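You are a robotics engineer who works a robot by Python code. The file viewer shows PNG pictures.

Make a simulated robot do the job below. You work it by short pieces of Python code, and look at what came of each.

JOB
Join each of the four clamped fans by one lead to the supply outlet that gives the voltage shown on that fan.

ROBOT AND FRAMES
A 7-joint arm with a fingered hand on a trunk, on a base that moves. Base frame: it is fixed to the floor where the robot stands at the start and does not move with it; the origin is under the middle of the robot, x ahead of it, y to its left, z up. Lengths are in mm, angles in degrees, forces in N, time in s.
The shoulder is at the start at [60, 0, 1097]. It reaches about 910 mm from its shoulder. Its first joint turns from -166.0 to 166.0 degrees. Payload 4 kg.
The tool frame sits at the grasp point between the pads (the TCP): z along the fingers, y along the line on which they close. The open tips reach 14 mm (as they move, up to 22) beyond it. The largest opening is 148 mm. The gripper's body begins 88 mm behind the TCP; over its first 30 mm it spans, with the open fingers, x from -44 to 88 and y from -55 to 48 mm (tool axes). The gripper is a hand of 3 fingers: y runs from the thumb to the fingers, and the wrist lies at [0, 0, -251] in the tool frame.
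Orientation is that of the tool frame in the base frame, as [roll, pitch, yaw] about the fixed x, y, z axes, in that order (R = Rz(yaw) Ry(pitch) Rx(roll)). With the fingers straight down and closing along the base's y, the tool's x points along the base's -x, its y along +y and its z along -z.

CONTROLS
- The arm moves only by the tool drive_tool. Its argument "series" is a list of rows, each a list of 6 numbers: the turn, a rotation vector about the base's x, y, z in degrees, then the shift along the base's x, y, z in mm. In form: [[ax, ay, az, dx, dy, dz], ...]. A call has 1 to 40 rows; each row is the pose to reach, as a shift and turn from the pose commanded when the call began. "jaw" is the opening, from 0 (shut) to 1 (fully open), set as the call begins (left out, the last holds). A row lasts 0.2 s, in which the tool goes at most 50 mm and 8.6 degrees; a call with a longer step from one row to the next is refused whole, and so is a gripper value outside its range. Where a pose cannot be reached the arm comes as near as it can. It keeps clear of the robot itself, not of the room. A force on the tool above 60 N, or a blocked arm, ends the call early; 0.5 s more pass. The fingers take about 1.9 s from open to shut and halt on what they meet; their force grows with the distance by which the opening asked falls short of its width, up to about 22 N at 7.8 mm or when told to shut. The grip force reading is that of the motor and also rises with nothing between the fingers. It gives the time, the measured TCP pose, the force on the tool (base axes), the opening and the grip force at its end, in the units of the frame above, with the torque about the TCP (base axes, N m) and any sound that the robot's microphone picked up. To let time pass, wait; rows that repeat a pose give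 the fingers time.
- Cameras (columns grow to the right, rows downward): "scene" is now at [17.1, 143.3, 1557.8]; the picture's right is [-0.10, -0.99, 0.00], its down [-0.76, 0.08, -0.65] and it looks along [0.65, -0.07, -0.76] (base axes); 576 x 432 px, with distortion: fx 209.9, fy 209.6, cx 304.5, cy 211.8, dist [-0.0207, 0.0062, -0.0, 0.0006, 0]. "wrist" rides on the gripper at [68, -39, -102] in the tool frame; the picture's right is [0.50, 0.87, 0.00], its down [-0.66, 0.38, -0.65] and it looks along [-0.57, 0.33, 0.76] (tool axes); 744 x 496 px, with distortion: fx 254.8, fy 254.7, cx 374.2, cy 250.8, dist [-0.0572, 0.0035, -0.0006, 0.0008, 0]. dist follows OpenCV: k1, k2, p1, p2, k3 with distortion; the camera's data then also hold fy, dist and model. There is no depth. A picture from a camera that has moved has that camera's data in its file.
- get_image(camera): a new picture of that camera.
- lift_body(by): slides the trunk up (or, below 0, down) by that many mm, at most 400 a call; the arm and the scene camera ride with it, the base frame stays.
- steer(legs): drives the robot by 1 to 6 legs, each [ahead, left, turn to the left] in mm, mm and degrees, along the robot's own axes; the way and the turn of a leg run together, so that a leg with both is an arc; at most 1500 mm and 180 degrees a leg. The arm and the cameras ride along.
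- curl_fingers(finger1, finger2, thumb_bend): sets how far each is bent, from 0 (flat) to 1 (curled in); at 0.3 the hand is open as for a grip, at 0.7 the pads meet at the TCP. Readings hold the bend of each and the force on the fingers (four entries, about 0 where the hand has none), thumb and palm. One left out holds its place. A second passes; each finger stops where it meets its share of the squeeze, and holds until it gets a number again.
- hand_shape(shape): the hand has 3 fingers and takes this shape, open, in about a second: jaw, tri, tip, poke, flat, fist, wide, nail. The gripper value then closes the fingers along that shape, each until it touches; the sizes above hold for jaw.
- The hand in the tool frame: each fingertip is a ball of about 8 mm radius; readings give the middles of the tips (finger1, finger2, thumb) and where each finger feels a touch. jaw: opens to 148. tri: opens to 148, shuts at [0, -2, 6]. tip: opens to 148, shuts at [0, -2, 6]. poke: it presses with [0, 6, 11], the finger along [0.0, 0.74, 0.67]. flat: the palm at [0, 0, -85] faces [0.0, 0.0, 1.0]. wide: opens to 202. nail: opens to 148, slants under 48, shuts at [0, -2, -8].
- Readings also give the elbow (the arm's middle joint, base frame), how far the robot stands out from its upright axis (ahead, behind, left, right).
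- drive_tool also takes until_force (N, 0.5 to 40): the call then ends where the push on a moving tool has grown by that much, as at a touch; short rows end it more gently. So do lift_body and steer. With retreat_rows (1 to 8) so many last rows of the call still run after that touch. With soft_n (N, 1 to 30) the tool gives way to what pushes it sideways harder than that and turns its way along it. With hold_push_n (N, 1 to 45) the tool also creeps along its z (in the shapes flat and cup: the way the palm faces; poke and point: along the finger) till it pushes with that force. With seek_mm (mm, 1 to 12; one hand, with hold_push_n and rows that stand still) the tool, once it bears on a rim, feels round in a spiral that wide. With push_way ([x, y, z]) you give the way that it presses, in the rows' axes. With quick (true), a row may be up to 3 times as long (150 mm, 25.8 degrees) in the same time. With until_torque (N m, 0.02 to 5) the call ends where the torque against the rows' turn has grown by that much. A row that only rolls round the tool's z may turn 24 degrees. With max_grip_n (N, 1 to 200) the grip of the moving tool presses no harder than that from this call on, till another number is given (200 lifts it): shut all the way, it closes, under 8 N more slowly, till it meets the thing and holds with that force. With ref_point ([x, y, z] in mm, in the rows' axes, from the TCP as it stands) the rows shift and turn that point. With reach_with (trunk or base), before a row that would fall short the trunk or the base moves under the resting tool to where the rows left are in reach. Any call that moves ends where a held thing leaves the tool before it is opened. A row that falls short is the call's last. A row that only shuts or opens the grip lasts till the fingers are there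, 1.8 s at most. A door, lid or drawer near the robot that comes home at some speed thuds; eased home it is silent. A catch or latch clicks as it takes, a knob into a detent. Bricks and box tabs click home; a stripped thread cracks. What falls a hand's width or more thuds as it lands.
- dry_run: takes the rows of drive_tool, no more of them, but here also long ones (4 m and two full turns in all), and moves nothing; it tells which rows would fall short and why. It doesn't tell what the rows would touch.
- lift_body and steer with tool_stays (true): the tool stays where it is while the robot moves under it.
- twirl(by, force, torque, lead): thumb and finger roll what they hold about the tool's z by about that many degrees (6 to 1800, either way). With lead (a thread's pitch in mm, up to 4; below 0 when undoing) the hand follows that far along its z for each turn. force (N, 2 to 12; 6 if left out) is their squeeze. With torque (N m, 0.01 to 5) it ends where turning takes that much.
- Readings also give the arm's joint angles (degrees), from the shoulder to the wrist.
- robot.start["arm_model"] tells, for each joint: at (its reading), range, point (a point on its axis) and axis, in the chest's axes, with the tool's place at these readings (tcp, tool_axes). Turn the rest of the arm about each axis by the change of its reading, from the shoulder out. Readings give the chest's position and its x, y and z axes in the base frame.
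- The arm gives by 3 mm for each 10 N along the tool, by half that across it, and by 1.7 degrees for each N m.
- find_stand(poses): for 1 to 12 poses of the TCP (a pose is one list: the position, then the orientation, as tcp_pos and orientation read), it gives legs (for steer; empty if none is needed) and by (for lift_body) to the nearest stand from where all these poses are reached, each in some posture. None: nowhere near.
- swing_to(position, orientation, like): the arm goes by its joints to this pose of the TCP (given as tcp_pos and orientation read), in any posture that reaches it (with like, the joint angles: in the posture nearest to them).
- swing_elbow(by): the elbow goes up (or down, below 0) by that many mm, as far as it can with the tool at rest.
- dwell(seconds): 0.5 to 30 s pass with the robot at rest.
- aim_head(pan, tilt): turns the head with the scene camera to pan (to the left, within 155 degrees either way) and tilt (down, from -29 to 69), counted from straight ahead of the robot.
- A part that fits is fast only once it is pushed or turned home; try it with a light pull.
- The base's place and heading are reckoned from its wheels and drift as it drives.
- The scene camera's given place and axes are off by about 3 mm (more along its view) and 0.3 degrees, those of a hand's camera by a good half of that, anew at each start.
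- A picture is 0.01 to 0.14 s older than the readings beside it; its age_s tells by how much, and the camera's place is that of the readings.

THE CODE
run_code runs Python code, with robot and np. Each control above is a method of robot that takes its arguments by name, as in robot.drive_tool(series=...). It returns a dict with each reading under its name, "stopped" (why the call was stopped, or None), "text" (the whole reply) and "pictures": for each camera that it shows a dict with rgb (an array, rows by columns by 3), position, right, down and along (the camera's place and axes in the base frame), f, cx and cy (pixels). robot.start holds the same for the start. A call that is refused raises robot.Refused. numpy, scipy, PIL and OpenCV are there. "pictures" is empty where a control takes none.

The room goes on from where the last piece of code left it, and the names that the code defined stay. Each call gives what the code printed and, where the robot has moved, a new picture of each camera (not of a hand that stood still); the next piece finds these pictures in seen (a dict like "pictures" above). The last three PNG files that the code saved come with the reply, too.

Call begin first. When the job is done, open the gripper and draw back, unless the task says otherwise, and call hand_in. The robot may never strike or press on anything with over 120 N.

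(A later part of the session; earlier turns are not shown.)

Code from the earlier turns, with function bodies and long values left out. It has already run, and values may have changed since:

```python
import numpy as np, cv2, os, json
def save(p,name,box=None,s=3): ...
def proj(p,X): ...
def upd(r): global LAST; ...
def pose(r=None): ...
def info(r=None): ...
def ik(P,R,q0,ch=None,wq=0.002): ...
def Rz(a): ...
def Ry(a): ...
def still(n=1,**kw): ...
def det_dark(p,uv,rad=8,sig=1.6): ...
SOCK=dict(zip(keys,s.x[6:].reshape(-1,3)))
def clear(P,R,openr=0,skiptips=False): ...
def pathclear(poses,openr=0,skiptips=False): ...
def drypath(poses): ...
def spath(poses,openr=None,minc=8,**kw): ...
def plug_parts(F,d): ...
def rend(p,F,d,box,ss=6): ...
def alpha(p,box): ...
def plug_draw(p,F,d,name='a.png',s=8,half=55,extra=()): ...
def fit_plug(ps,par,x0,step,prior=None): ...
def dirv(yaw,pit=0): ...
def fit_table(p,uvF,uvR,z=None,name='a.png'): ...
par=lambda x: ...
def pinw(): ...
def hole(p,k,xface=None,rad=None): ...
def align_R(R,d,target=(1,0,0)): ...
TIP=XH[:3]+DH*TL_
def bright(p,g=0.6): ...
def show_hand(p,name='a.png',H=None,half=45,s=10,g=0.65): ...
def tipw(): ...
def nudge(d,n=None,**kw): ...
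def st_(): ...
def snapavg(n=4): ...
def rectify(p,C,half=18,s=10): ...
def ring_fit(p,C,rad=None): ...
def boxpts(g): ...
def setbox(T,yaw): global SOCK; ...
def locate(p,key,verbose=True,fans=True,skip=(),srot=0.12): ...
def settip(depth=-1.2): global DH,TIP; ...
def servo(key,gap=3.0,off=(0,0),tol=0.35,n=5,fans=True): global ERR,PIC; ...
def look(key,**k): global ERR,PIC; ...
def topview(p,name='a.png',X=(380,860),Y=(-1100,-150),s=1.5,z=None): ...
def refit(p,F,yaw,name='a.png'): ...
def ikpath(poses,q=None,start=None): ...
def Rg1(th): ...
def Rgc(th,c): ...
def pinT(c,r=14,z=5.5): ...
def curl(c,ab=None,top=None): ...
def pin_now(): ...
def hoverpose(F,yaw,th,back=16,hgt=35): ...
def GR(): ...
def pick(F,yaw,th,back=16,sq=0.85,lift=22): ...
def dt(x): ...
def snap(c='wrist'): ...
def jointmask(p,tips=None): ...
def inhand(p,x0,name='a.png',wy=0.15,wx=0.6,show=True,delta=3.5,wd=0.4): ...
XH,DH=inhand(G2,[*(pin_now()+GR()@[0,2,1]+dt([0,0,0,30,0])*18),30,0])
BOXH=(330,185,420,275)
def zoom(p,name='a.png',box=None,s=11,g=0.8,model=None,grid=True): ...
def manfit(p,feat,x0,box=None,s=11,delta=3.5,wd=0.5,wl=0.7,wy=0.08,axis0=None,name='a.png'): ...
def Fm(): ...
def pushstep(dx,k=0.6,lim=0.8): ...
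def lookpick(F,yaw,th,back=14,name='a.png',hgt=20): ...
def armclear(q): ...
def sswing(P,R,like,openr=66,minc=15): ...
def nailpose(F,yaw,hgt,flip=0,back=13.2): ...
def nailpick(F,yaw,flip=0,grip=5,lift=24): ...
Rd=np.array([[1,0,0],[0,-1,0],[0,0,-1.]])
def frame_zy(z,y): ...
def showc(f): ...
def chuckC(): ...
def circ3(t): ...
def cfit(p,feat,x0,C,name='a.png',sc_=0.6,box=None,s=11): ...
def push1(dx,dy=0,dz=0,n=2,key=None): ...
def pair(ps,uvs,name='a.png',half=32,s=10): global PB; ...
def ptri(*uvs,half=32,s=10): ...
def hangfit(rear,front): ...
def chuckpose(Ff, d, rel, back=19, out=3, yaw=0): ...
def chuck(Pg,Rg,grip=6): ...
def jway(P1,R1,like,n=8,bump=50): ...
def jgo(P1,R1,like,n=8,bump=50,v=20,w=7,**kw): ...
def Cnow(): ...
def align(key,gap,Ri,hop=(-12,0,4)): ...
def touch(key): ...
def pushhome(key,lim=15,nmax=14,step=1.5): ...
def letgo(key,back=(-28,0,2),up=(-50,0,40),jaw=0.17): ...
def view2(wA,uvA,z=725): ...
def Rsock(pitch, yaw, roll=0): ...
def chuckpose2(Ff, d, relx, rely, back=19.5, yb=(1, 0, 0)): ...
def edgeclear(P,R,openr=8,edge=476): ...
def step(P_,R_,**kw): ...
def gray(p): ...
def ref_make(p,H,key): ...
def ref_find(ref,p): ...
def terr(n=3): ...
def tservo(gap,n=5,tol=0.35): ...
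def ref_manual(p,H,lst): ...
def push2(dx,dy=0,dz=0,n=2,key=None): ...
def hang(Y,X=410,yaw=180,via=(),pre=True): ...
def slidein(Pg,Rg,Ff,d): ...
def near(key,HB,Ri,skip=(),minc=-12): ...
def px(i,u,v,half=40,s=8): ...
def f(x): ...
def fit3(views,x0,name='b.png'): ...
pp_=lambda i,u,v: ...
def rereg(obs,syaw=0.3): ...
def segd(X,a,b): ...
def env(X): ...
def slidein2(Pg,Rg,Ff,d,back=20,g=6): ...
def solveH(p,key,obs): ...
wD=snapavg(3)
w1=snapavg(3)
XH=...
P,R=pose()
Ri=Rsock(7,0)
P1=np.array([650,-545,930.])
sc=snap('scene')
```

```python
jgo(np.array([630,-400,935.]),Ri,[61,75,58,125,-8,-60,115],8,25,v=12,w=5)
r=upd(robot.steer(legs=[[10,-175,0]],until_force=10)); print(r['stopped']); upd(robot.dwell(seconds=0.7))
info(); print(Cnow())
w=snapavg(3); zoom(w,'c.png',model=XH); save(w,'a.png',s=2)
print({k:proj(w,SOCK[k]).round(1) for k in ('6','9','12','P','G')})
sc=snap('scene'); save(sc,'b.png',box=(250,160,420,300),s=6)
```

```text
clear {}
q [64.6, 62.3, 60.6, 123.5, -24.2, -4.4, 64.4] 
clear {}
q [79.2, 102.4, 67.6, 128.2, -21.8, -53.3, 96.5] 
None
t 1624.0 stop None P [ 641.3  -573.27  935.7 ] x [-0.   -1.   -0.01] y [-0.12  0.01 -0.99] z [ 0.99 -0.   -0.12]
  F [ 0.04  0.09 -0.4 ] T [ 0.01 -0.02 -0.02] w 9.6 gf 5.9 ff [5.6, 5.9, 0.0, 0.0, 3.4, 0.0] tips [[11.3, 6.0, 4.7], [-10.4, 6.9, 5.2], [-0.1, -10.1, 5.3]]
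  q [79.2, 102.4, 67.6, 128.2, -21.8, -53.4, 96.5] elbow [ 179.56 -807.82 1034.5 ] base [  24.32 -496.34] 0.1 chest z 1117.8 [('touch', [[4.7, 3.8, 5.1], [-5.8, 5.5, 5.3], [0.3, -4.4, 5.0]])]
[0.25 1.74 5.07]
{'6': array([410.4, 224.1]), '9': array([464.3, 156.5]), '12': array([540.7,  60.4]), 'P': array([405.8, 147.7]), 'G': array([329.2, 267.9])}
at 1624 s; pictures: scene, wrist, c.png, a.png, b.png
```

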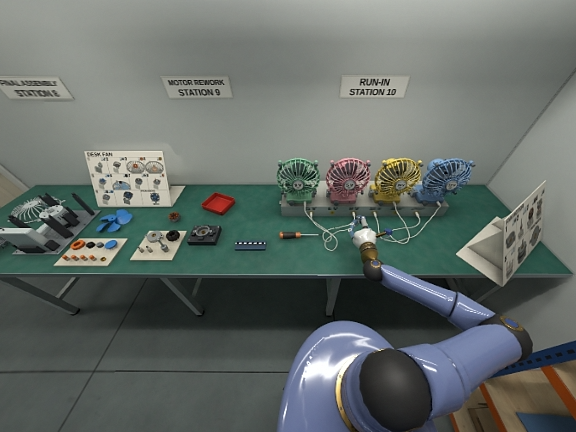

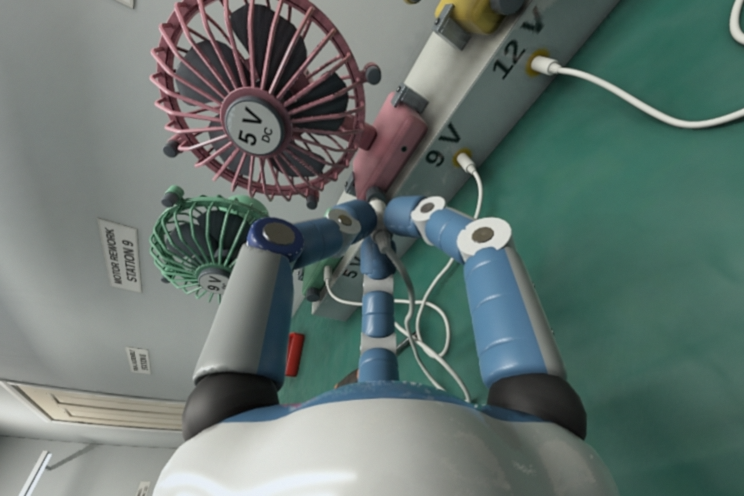

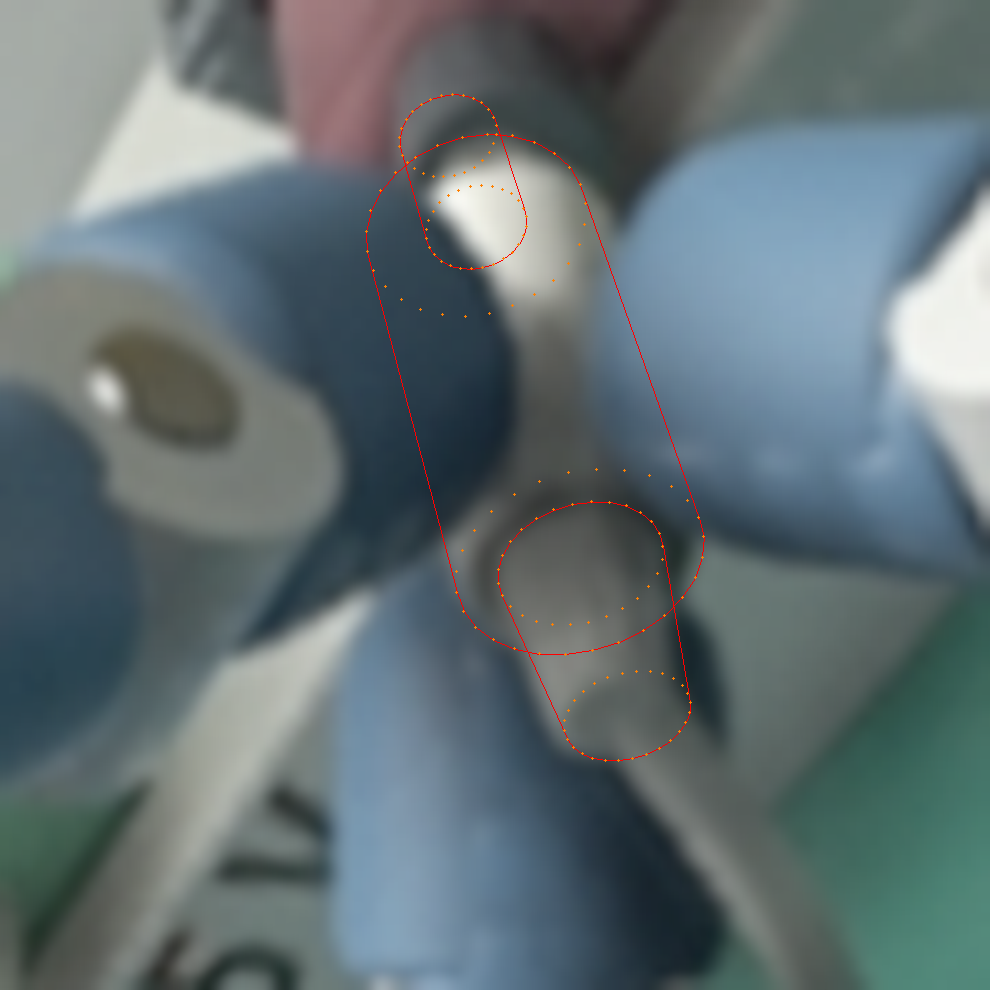

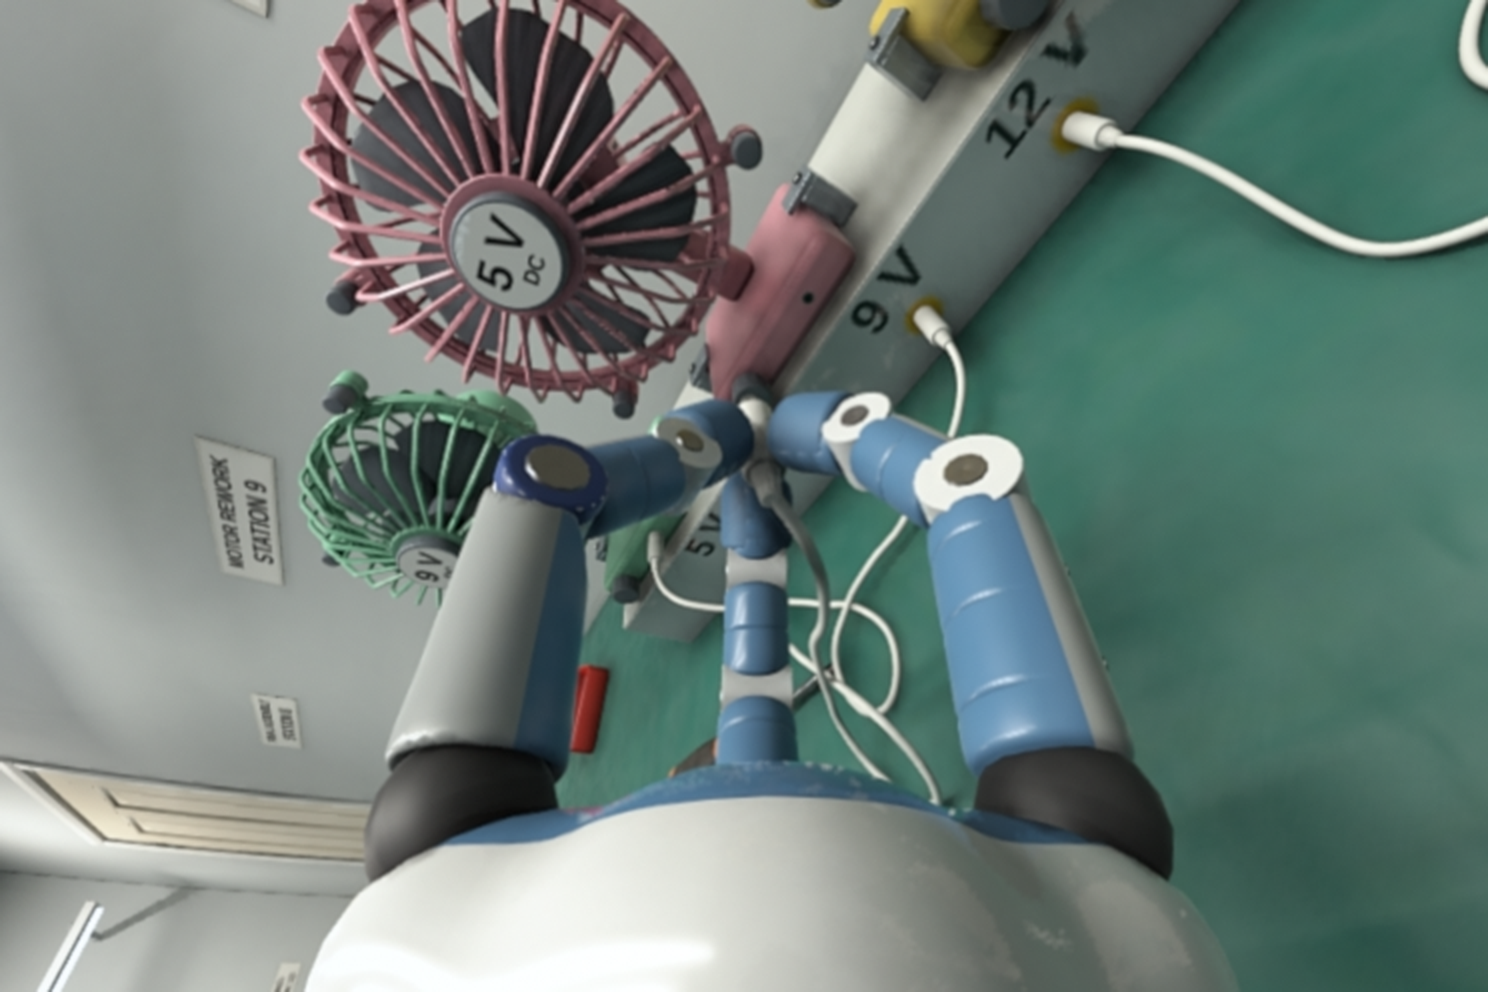

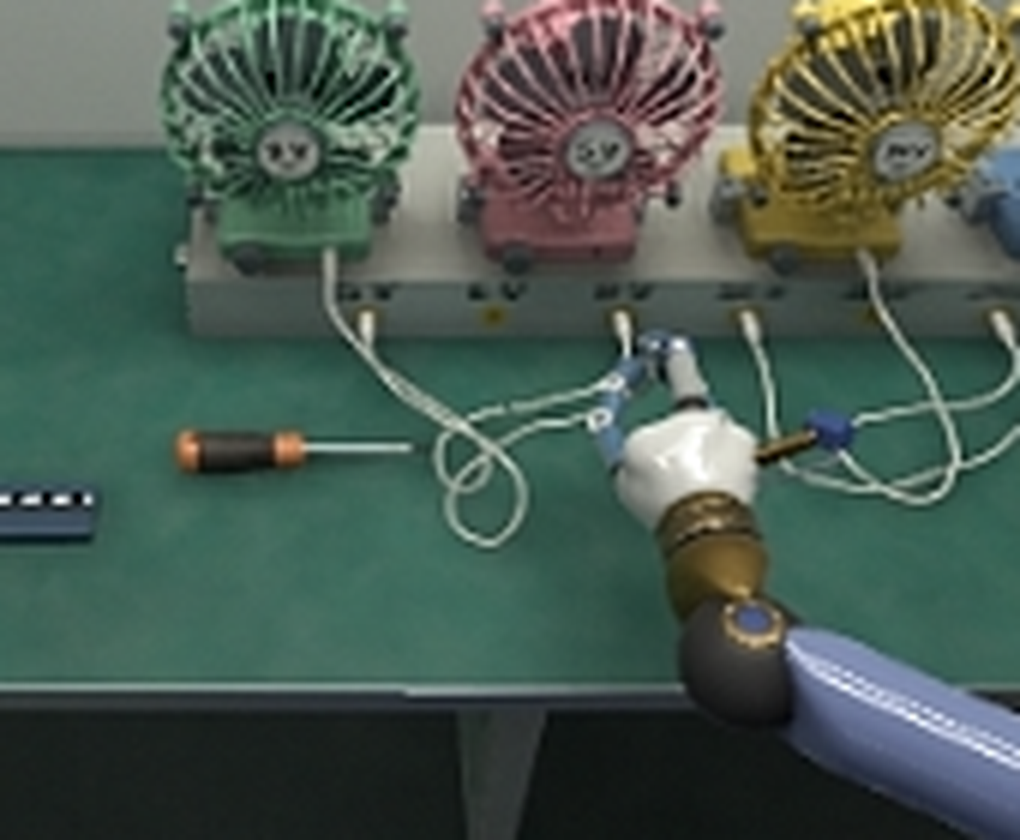

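```python
obs=[(w,'P',det_dark(w,np.array((403.5,148.5)),4,2.0),0.3),(w,'9',(462.5,157.7),1.2),(w,'12',(537.8,62.2),1.2)]
T,yw=rereg(obs,0.1); setbox(T,yw); print(SOCK['P'])
Pi=SOCK['P']-np.array([30,0,0])-Ri@TIP; print(Pi)
spath([(np.array([715,-571,895.]),Ri),(Pi,Ri)],v=7,w=3,minc=4,quiet=True)
still(5,jaw=0,max_grip_n=14); upd(robot.dwell(seconds=1.0)); info(); print(Cnow())
w=snapavg(4); HB=locate(w,'P',skip=('5','9','12','G','Y')); zoom(w,'b.png'); save(w,'a.png',s=2)
```

```text
shift [ 1.67  2.46  0.74 -0.  ] res [ 0.5  0.1 -0.5 -0.2 -0.4  0.   0.7 -0.   0.1  0.2]
[ 831.57 -570.8   871.63]
[ 767.23 -570.51  871.06]
clear {'box': 35.4, 'guard': 45.2, 'foot': 48.9}
t 1631.0 stop None P [ 766.66 -569.44  869.7 ] x [-0. -1.  0.] y [-0.12 -0.   -0.99] z [ 0.99 -0.   -0.12]
  F [ 0.16 -1.16 -0.4 ] T [ 0.01  0.01 -0.02] w 9.7 gf 14.1 ff [12.0, 12.2, 0.0, 0.0, 9.3, 0.0] tips [[10.5, 5.6, 5.3], [-9.7, 7.3, 5.1], [0.0, -9.2, 4.1]]
  q [59.3, 104.7, 68.1, 97.0, -27.7, -44.5, 109.8] elbow [ 273.42 -755.23 1017.2 ] base [  24.32 -496.34] 0.1 chest z 1117.0 [('touch', [[5.2, 2.9, 4.7], [-4.7, 5.3, 5.4], [0.0, -4.6, 4.7]])]
[0.02 1.91 4.83]
 seen ['P'] H [ 830.78 -569.99  870.06] sd [1.89 0.78 0.65] res [-0.05 -0.08]
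at 1631 s; pictures: scene, wrist, b.png, a.png
```

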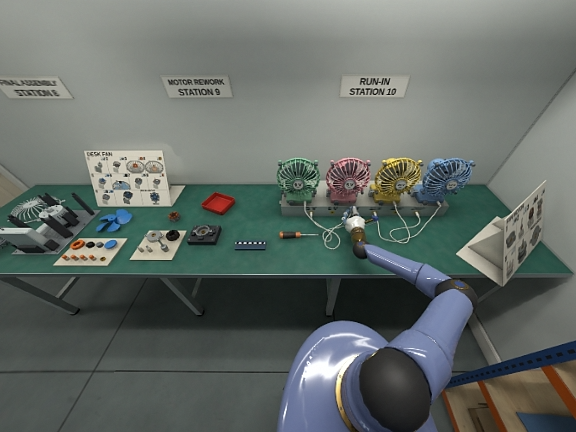

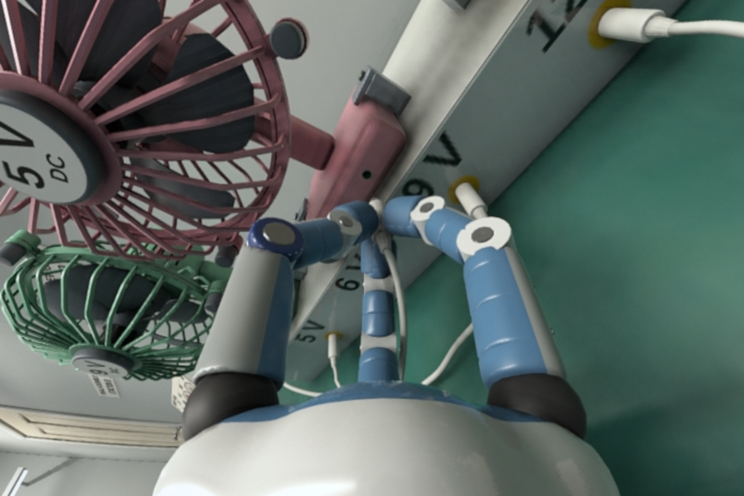

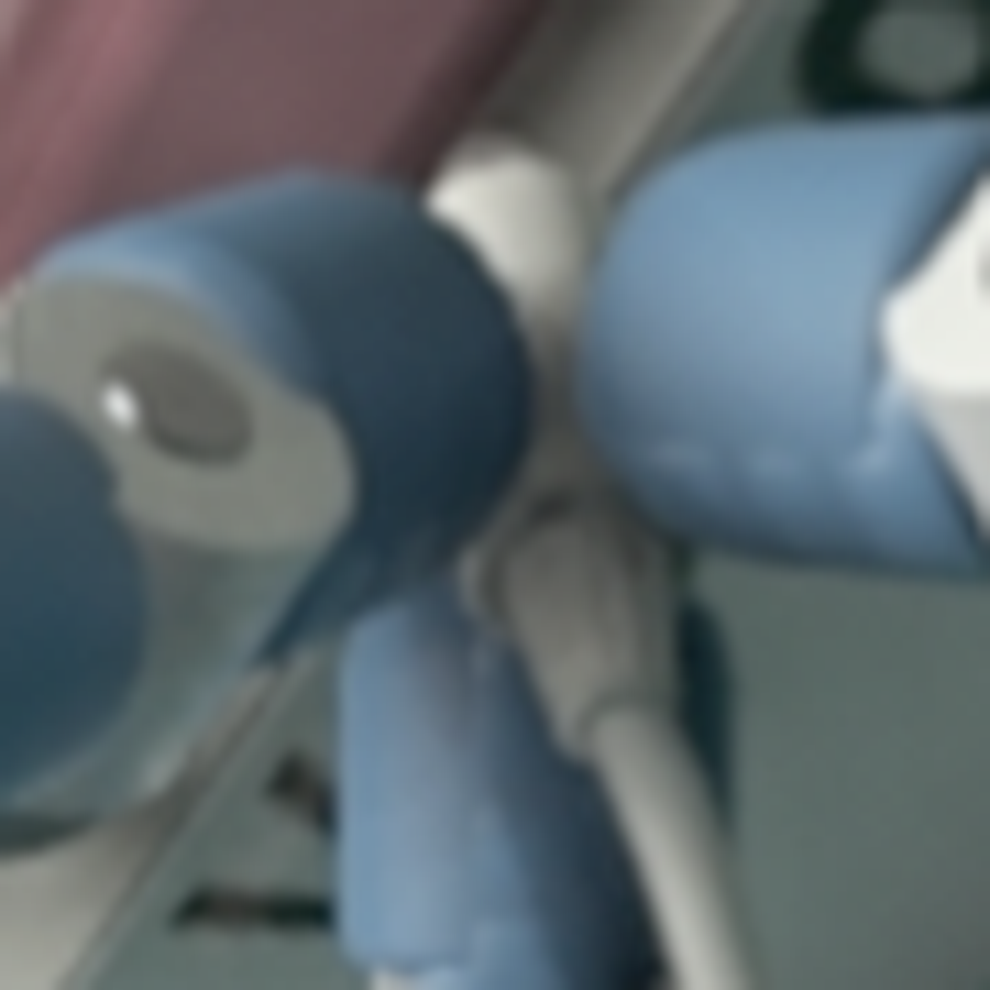

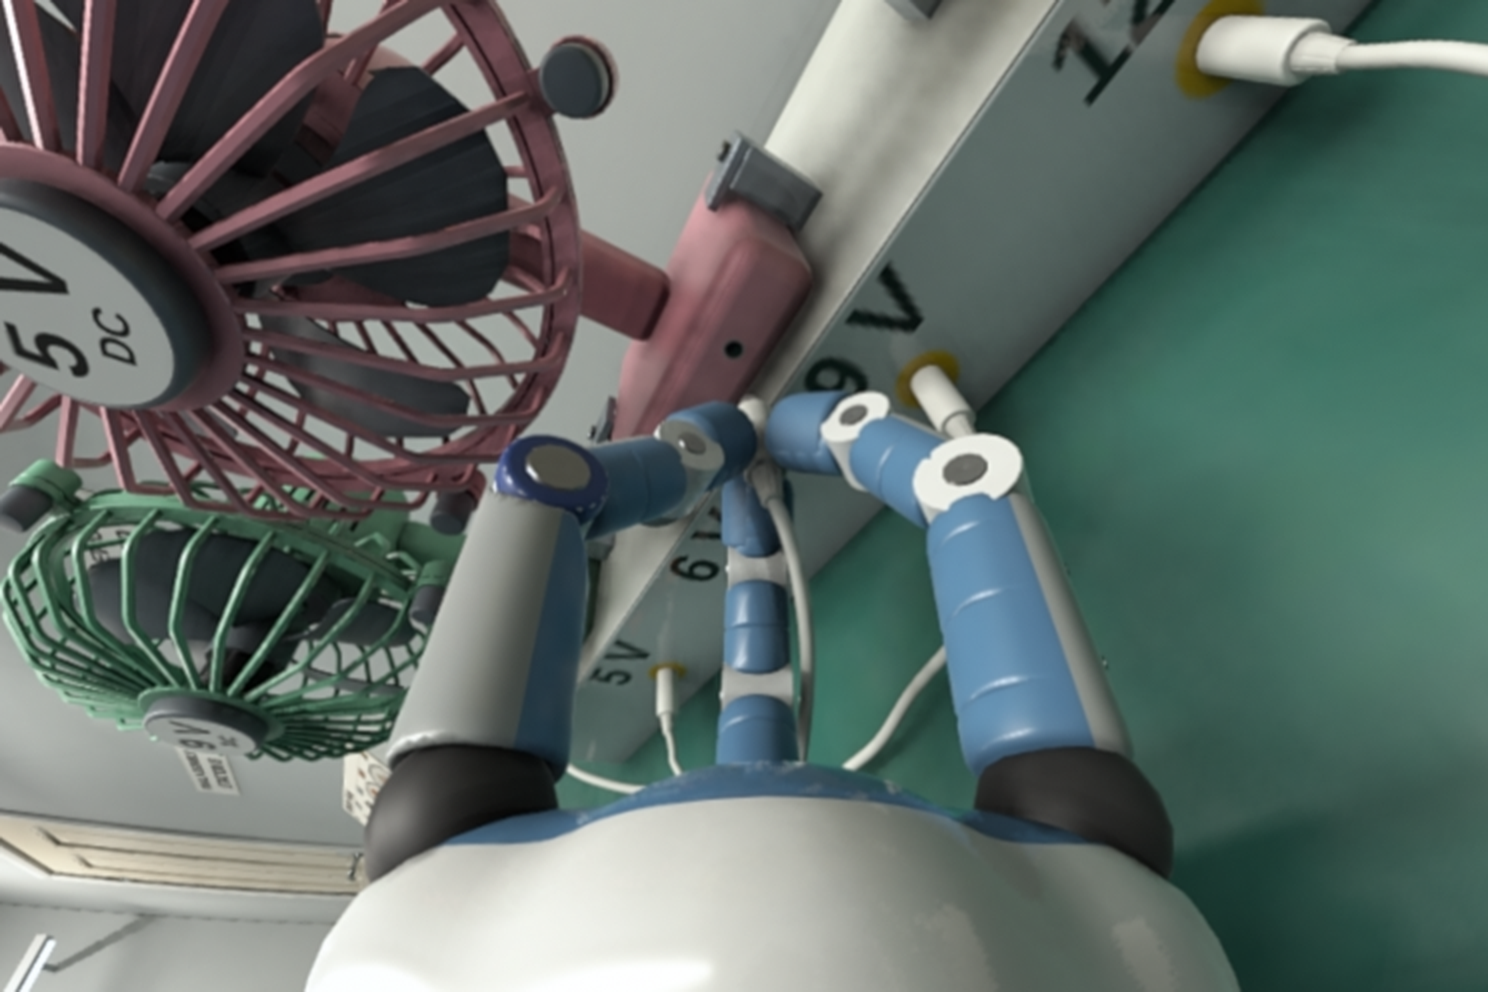

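```python
XH=cfit(w,{'front':[(432,190),(465,162),(505,150),(545,158),(578,190)],'rear':[(456,565),(475,612),(510,640),(692,555)],'relc':[(620,732)],'nose':[(447,150),(470,133),(500,128),(525,142)]},XH,Cnow(),name='c.png'); settip(0); print(TIP,DH)
Ri=Rsock(XH[3],-XH[4]*0.7); print((Ri@DH).round(3))
w,H=near('P',HB,Ri,skip=('5','9','12','6','G','Y'))
save(w,'a.png',s=2)
```

```text
fit [-0.38 -0.92 26.44  9.15  0.33] sd [0.34 0.23 0.68 0.44 0.48] rms 1.4 axis res [-0.53  0.65] world d [ 1.   -0.01  0.04]
[-0.33 -2.27 34.84] [ 0.01 -0.16  0.99]
[ 1. -0. -0.]
clear {'box': 12.9, 'guard': 24.3, 'foot': 24.5}
[0.02 1.91 4.83] None
 seen ['P'] H [ 830.8  -569.65  871.09] sd [1.77 0.86 0.79] res [-0.   -0.07]
[-4.98  2.26  0.04]
at 1633 s; pictures: scene, wrist, c.png, b.png, a.png
```

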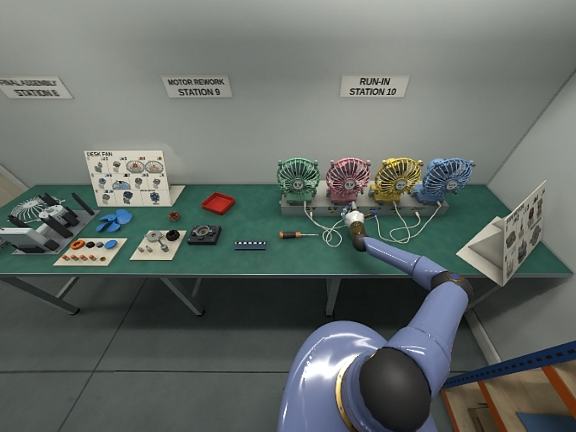

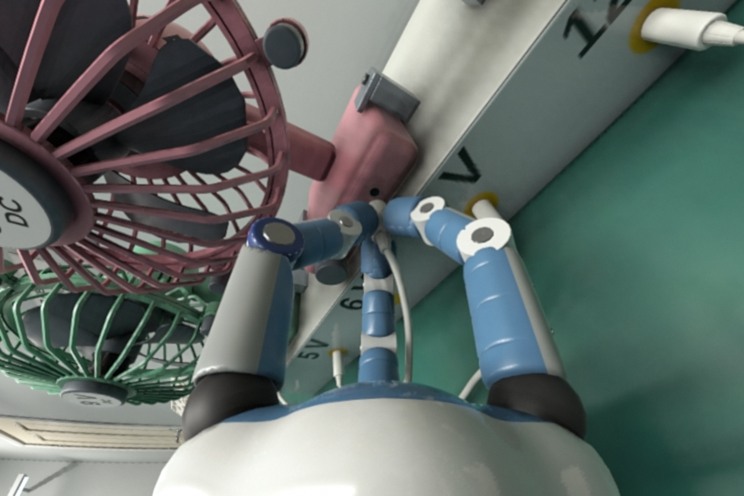

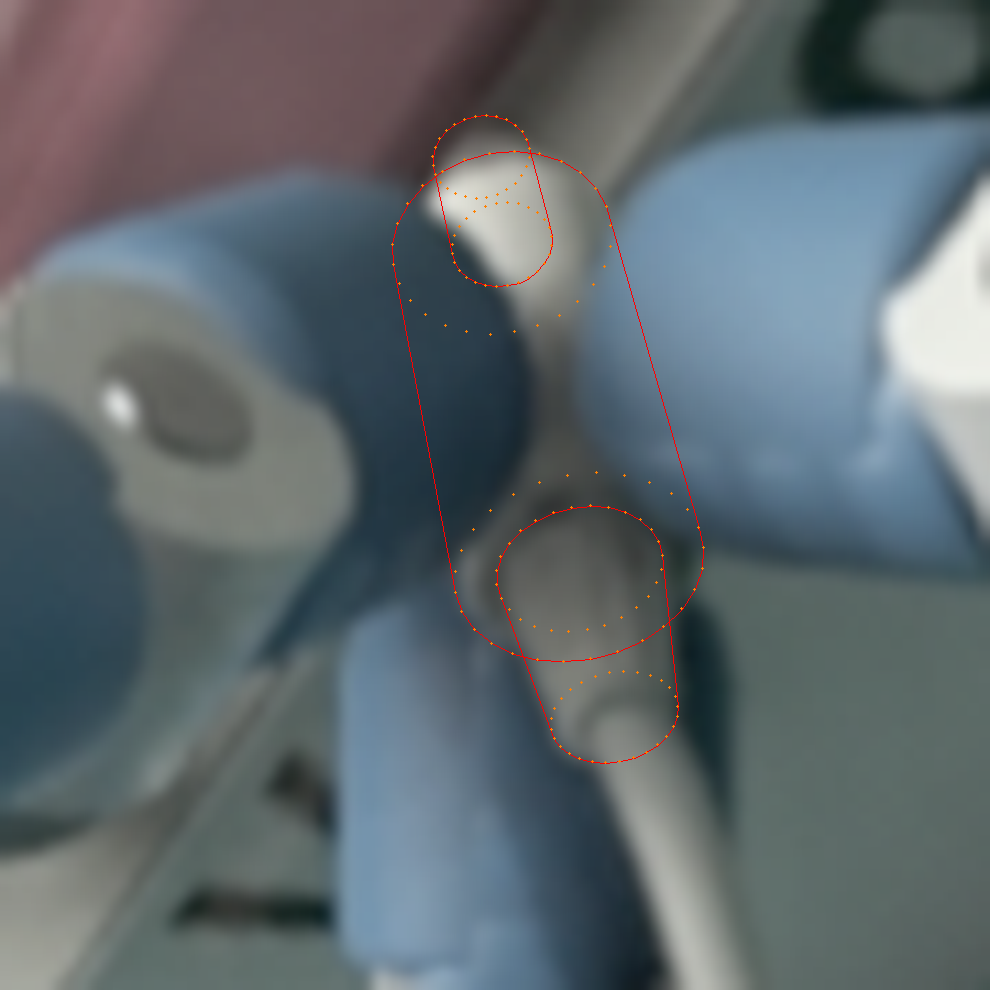

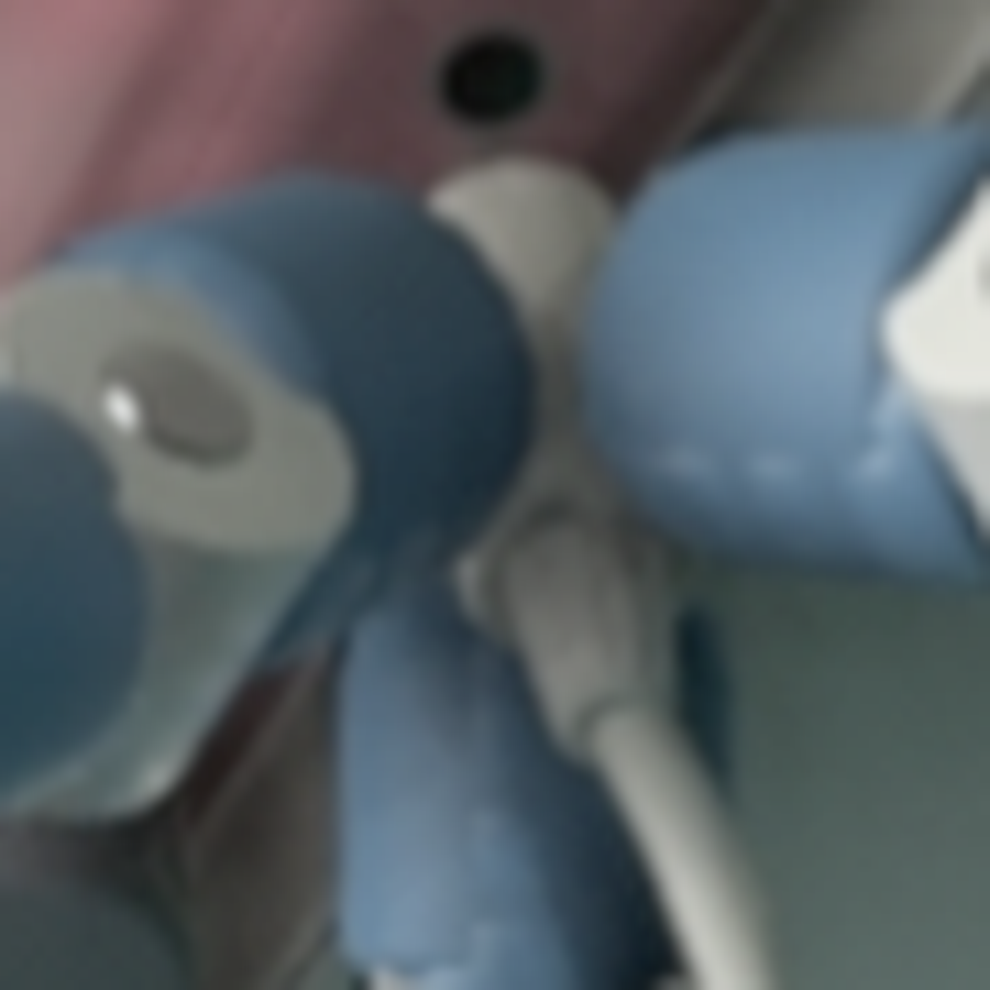

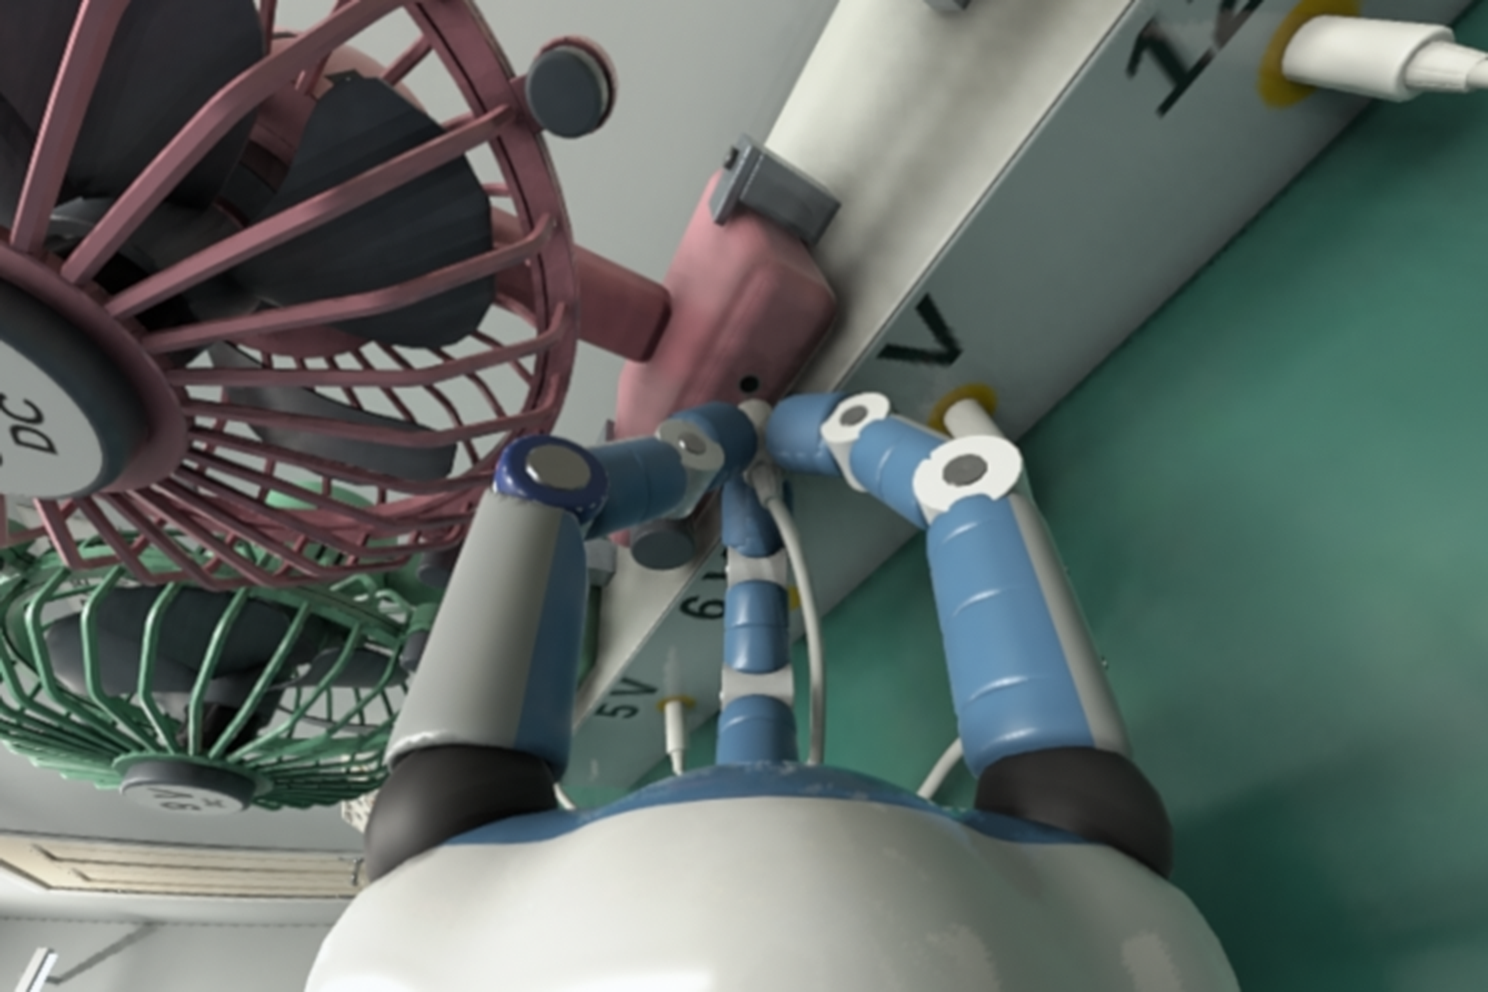

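```python
uvH=np.array([BOXH[0]+492/11-0.5,BOXH[1]+79/11-0.5])
H=solveH(w,'P',[('P',uvH,0.15),('12',(654.5,25.5),1.5),('5',(337,351),1.0)]); print(H, w['tcp']+w['R']@TIP-H)
REF=ref_manual(w,H,[(418,103,30),(365,78,45),(405,120,30),(477,179,-15),(462,150,-15),(442,176,-15),(490,196,-15),(347,303,-15),(331,282,-12),(334,148,45),(300,58,-8),(360,110,30),(582,55,-15),(566,35,-15)])
tservo(2.5)
zoom(PIC,'b.png')
```

```text
t [-0.05  1.44 -0.96] [ 0.  -0.  -0.6 -0.8  0.6  1.3 -0.   1.  -0.6]
[ 831.52 -569.35  870.68] [-5.7   1.97  0.46]
  tip-hole [-5.71  1.97  0.46] (14, 14)
  tip-hole [-2.45 -0.57  0.2 ] (12, 14)
  tip-hole [-2.24  0.7  -0.3 ] (13, 14)
  tip-hole [-2.1   0.63 -0.26] (11, 14)
  tip-hole [-2.95 -0.68  0.24] (7, 14)
at 1635 s; pictures: scene, wrist, b.png
```

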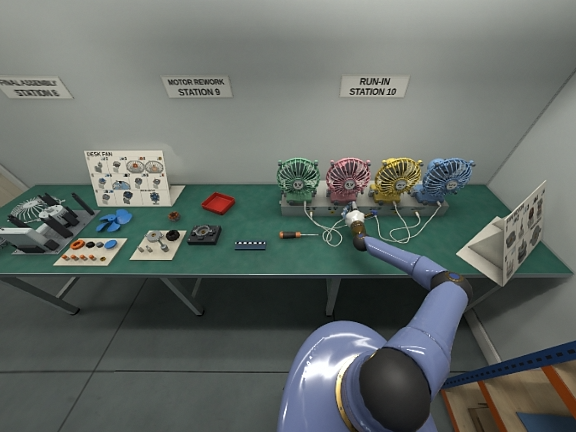

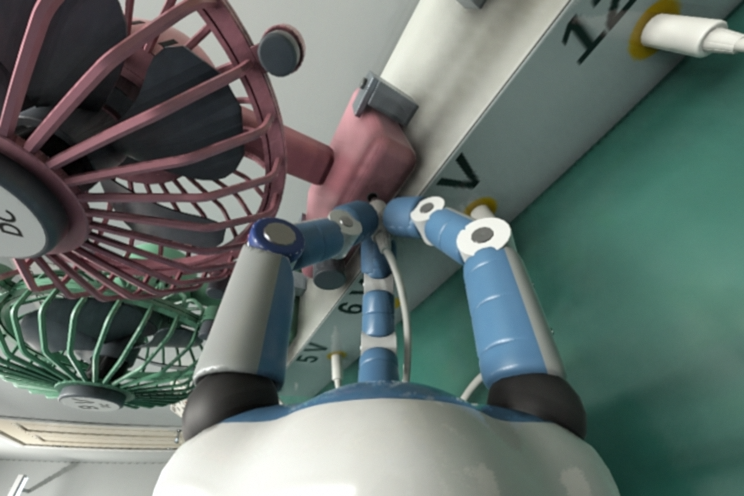

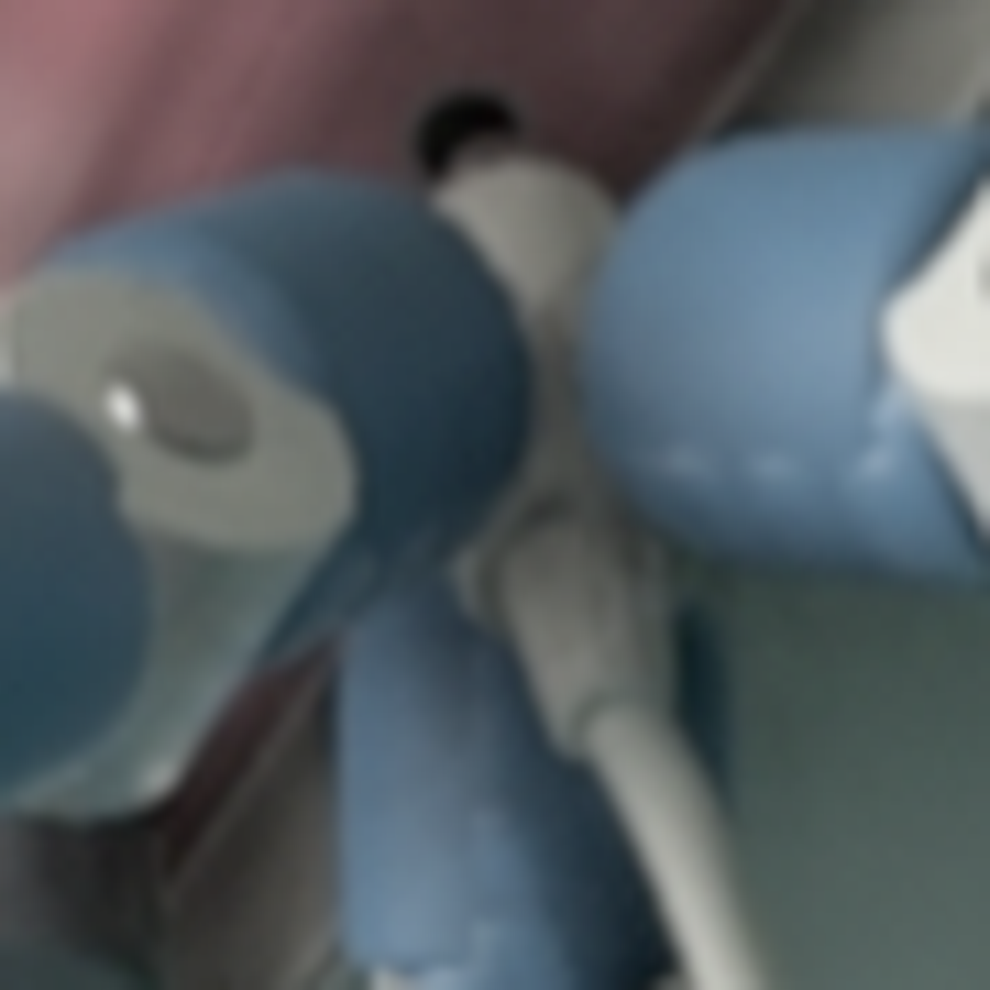

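```python
r=nudge([6,0.8,0],n=12,until_force=2.5); st_(); terr(); zoom(PIC,'c.png')
```

```text
t 1637.4 tip [ 831.85 -569.3   870.5 ] F [-0.52 -0.97  1.2 ] T [-0.01 -0.04 -0.01] ff [13.0, 13.1, 0.0, 0.0, 10.0, 0.0] pin [0.4  6.45 5.2 ] 20.2 stopped in row 10: the force o []
  tip-hole [ 1.11 -0.18  0.25] (5, 14)
at 1637 s; pictures: scene, wrist, c.png
```

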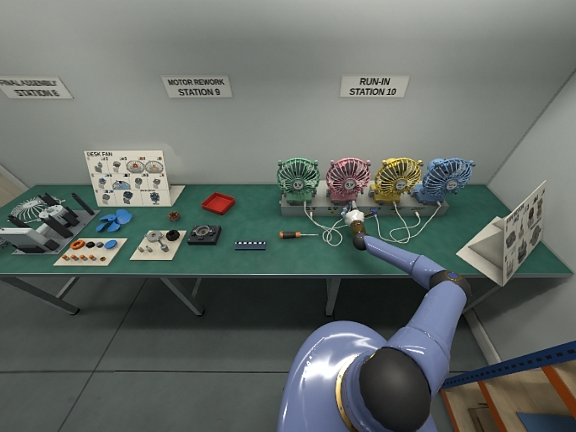

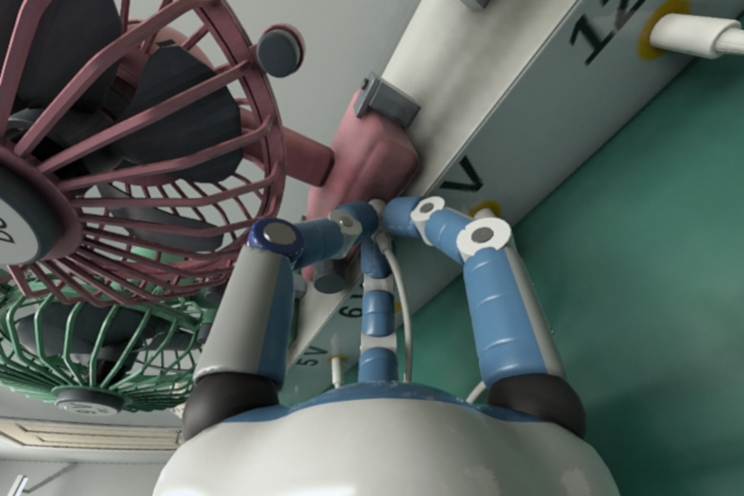

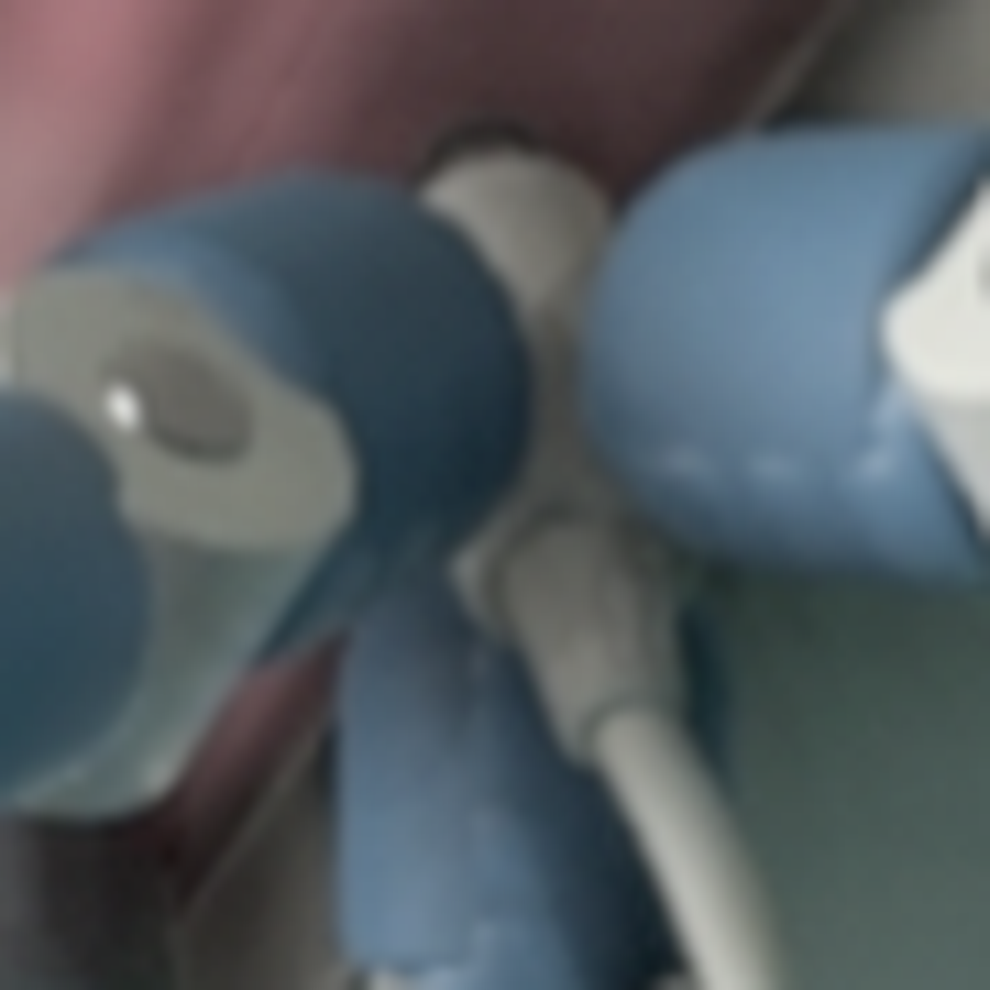

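```python
print(pushhome('ref'))
```

```text
F [-2.  -0.3  0.5] depth [ 1.3 -0.2  0.4] ff [13.5, 13.8] 9.9  
F [-4.8 -0.1  0.5] depth [ 2.2 -0.4  0.5] ff [13.8, 14.3] 10.0  
F [-5.4  0.4  0.1] depth [ 3.3 -0.5  1. ] ff [14.1, 14.9] 9.8  
F [-6.9 -0.1  0.2] depth [ 3.8 -0.5  0.9] ff [14.3, 15.1] 10.1  
F [-8.2  0.2  1. ] depth [ 4.5 -0.5  1.1] ff [14.6, 15.1] 10.7  
F [-7.8  0.7  0.6] depth [ 6.7 -0.8  1.1] ff [14.6, 15.4] 10.7  
F [-7.7 -0.1  0.7] depth [ 8.1 -0.7  1. ] ff [14.7, 15.3] 10.8  snap
F [-8.3 -1.4  0.8] depth [ 9.2 -0.4  1. ] ff [15.2, 15.1] 10.9  
F [-12.7  -0.7   1.1] depth [ 9.7 -0.5  1. ] ff [15.6, 15.9] 11.4  
F [-15.4  -0.6   0.8] depth [ 9.9 -0.6  1.2] ff [16.5, 16.2] 11.8  
True
at 1648 s; pictures: scene, wrist, c.png
```

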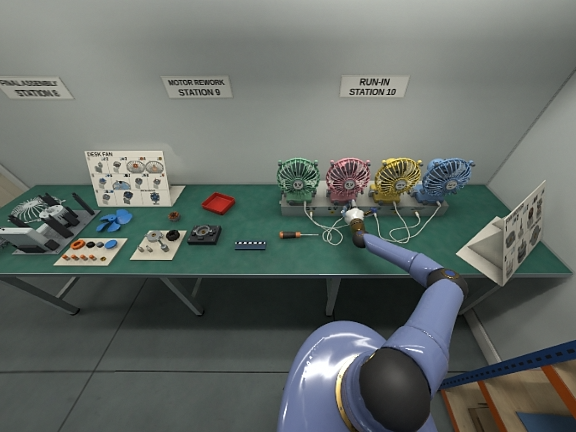

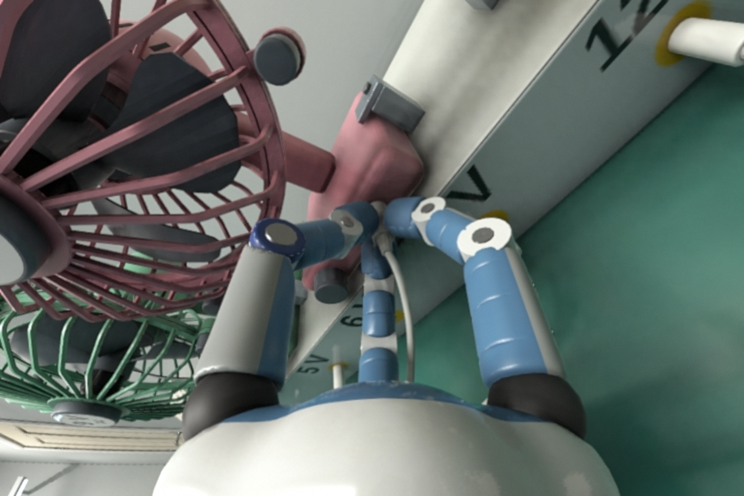

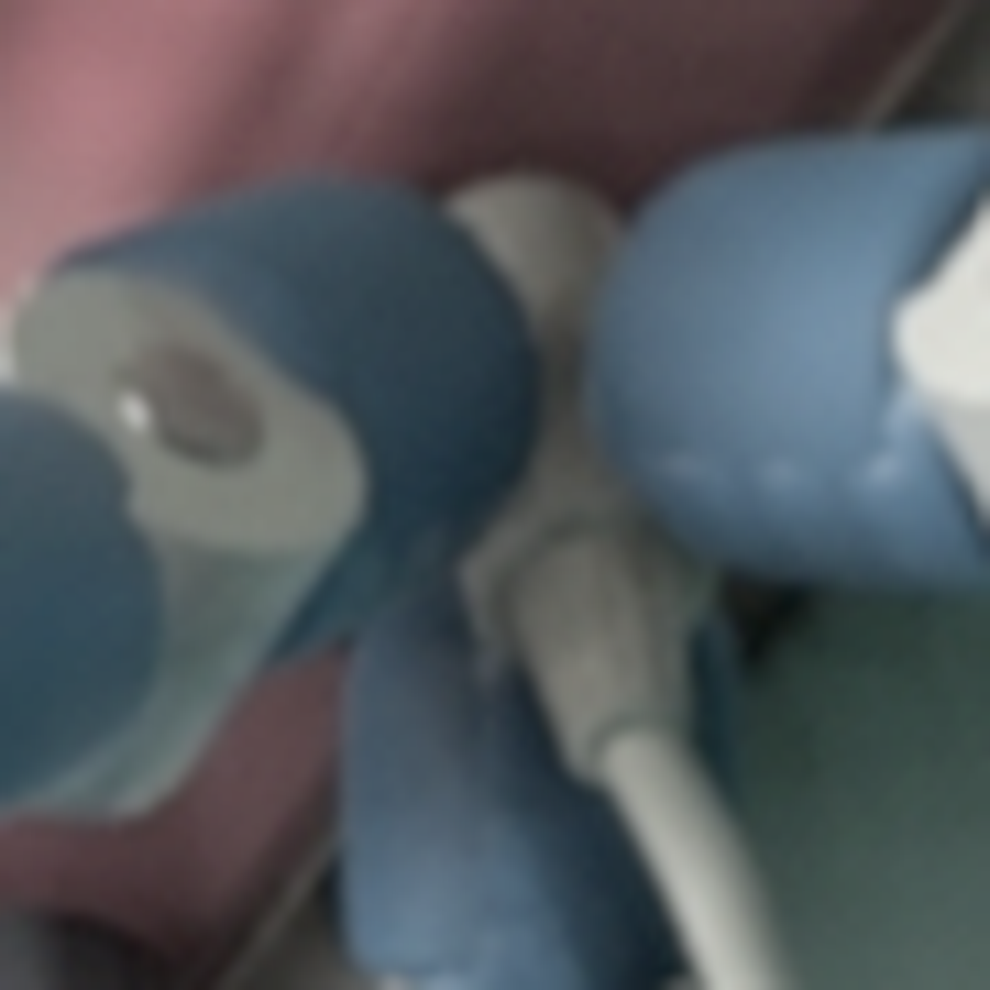

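```python
import inspect
r=letgo('ref',back=(-28,0,3),up=(-55,2,28),jaw=0.14)
print(pose())
```

```text
F [-6.3 -0.2  0.7] depth  ff [14.9, 15.5] 10.7  
F [-5.3  0.2  0.3] depth  ff [14.7, 15.4] 10.7  
F [-3.   0.5  0.6] depth  ff [14.8, 15.4] 9.0  
F [-0.9  1.6  0.7] depth  ff [13.5, 15.3] 8.8  
F [-0.3  1.5  0.8] depth  ff [13.6, 14.9] 9.0  
F [ 4.   0.7 -0. ] depth  ff [13.1, 13.9] 7.8  
F [4.1 1.2 0.2] depth [ 8.3 -0.9  1. ] ff [12.5, 13.6] 8.1  
F [0.7 0.2 0.4] depth  ff [12.9, 13.6] 9.1  
t 1662.2 stop None P [ 751.15 -570.88  900.4 ] x [ 0. -1. -0.] y [-0.16  0.   -0.99] z [ 0.99  0.   -0.16]
  F [ 0.72 -0.09 -0.6 ] T [-0.01 -0.01  0.  ] w 21.3 gf 0.0 ff [0.0, 0.0, 0.1, 0.0, 0.0, 0.0] tips [[15.8, 9.2, 6.0], [-15.7, 8.4, 6.3], [-0.5, -17.7, 6.3]]
  q [61.9, 99.2, 68.7, 104.1, -19.5, -45.8, 106.5] elbow [ 267.18 -769.85 1051.3 ] base [  24.32 -496.34] 0.1 chest z 1117.9 []
(array([ 751.15, -570.88,  900.4 ]), array([[ 0.  , -0.16,  0.99],
       [-1.  ,  0.  ,  0.  ],
       [-0.  , -0.99, -0.16]]))
at 1662 s; pictures: scene, wrist
```

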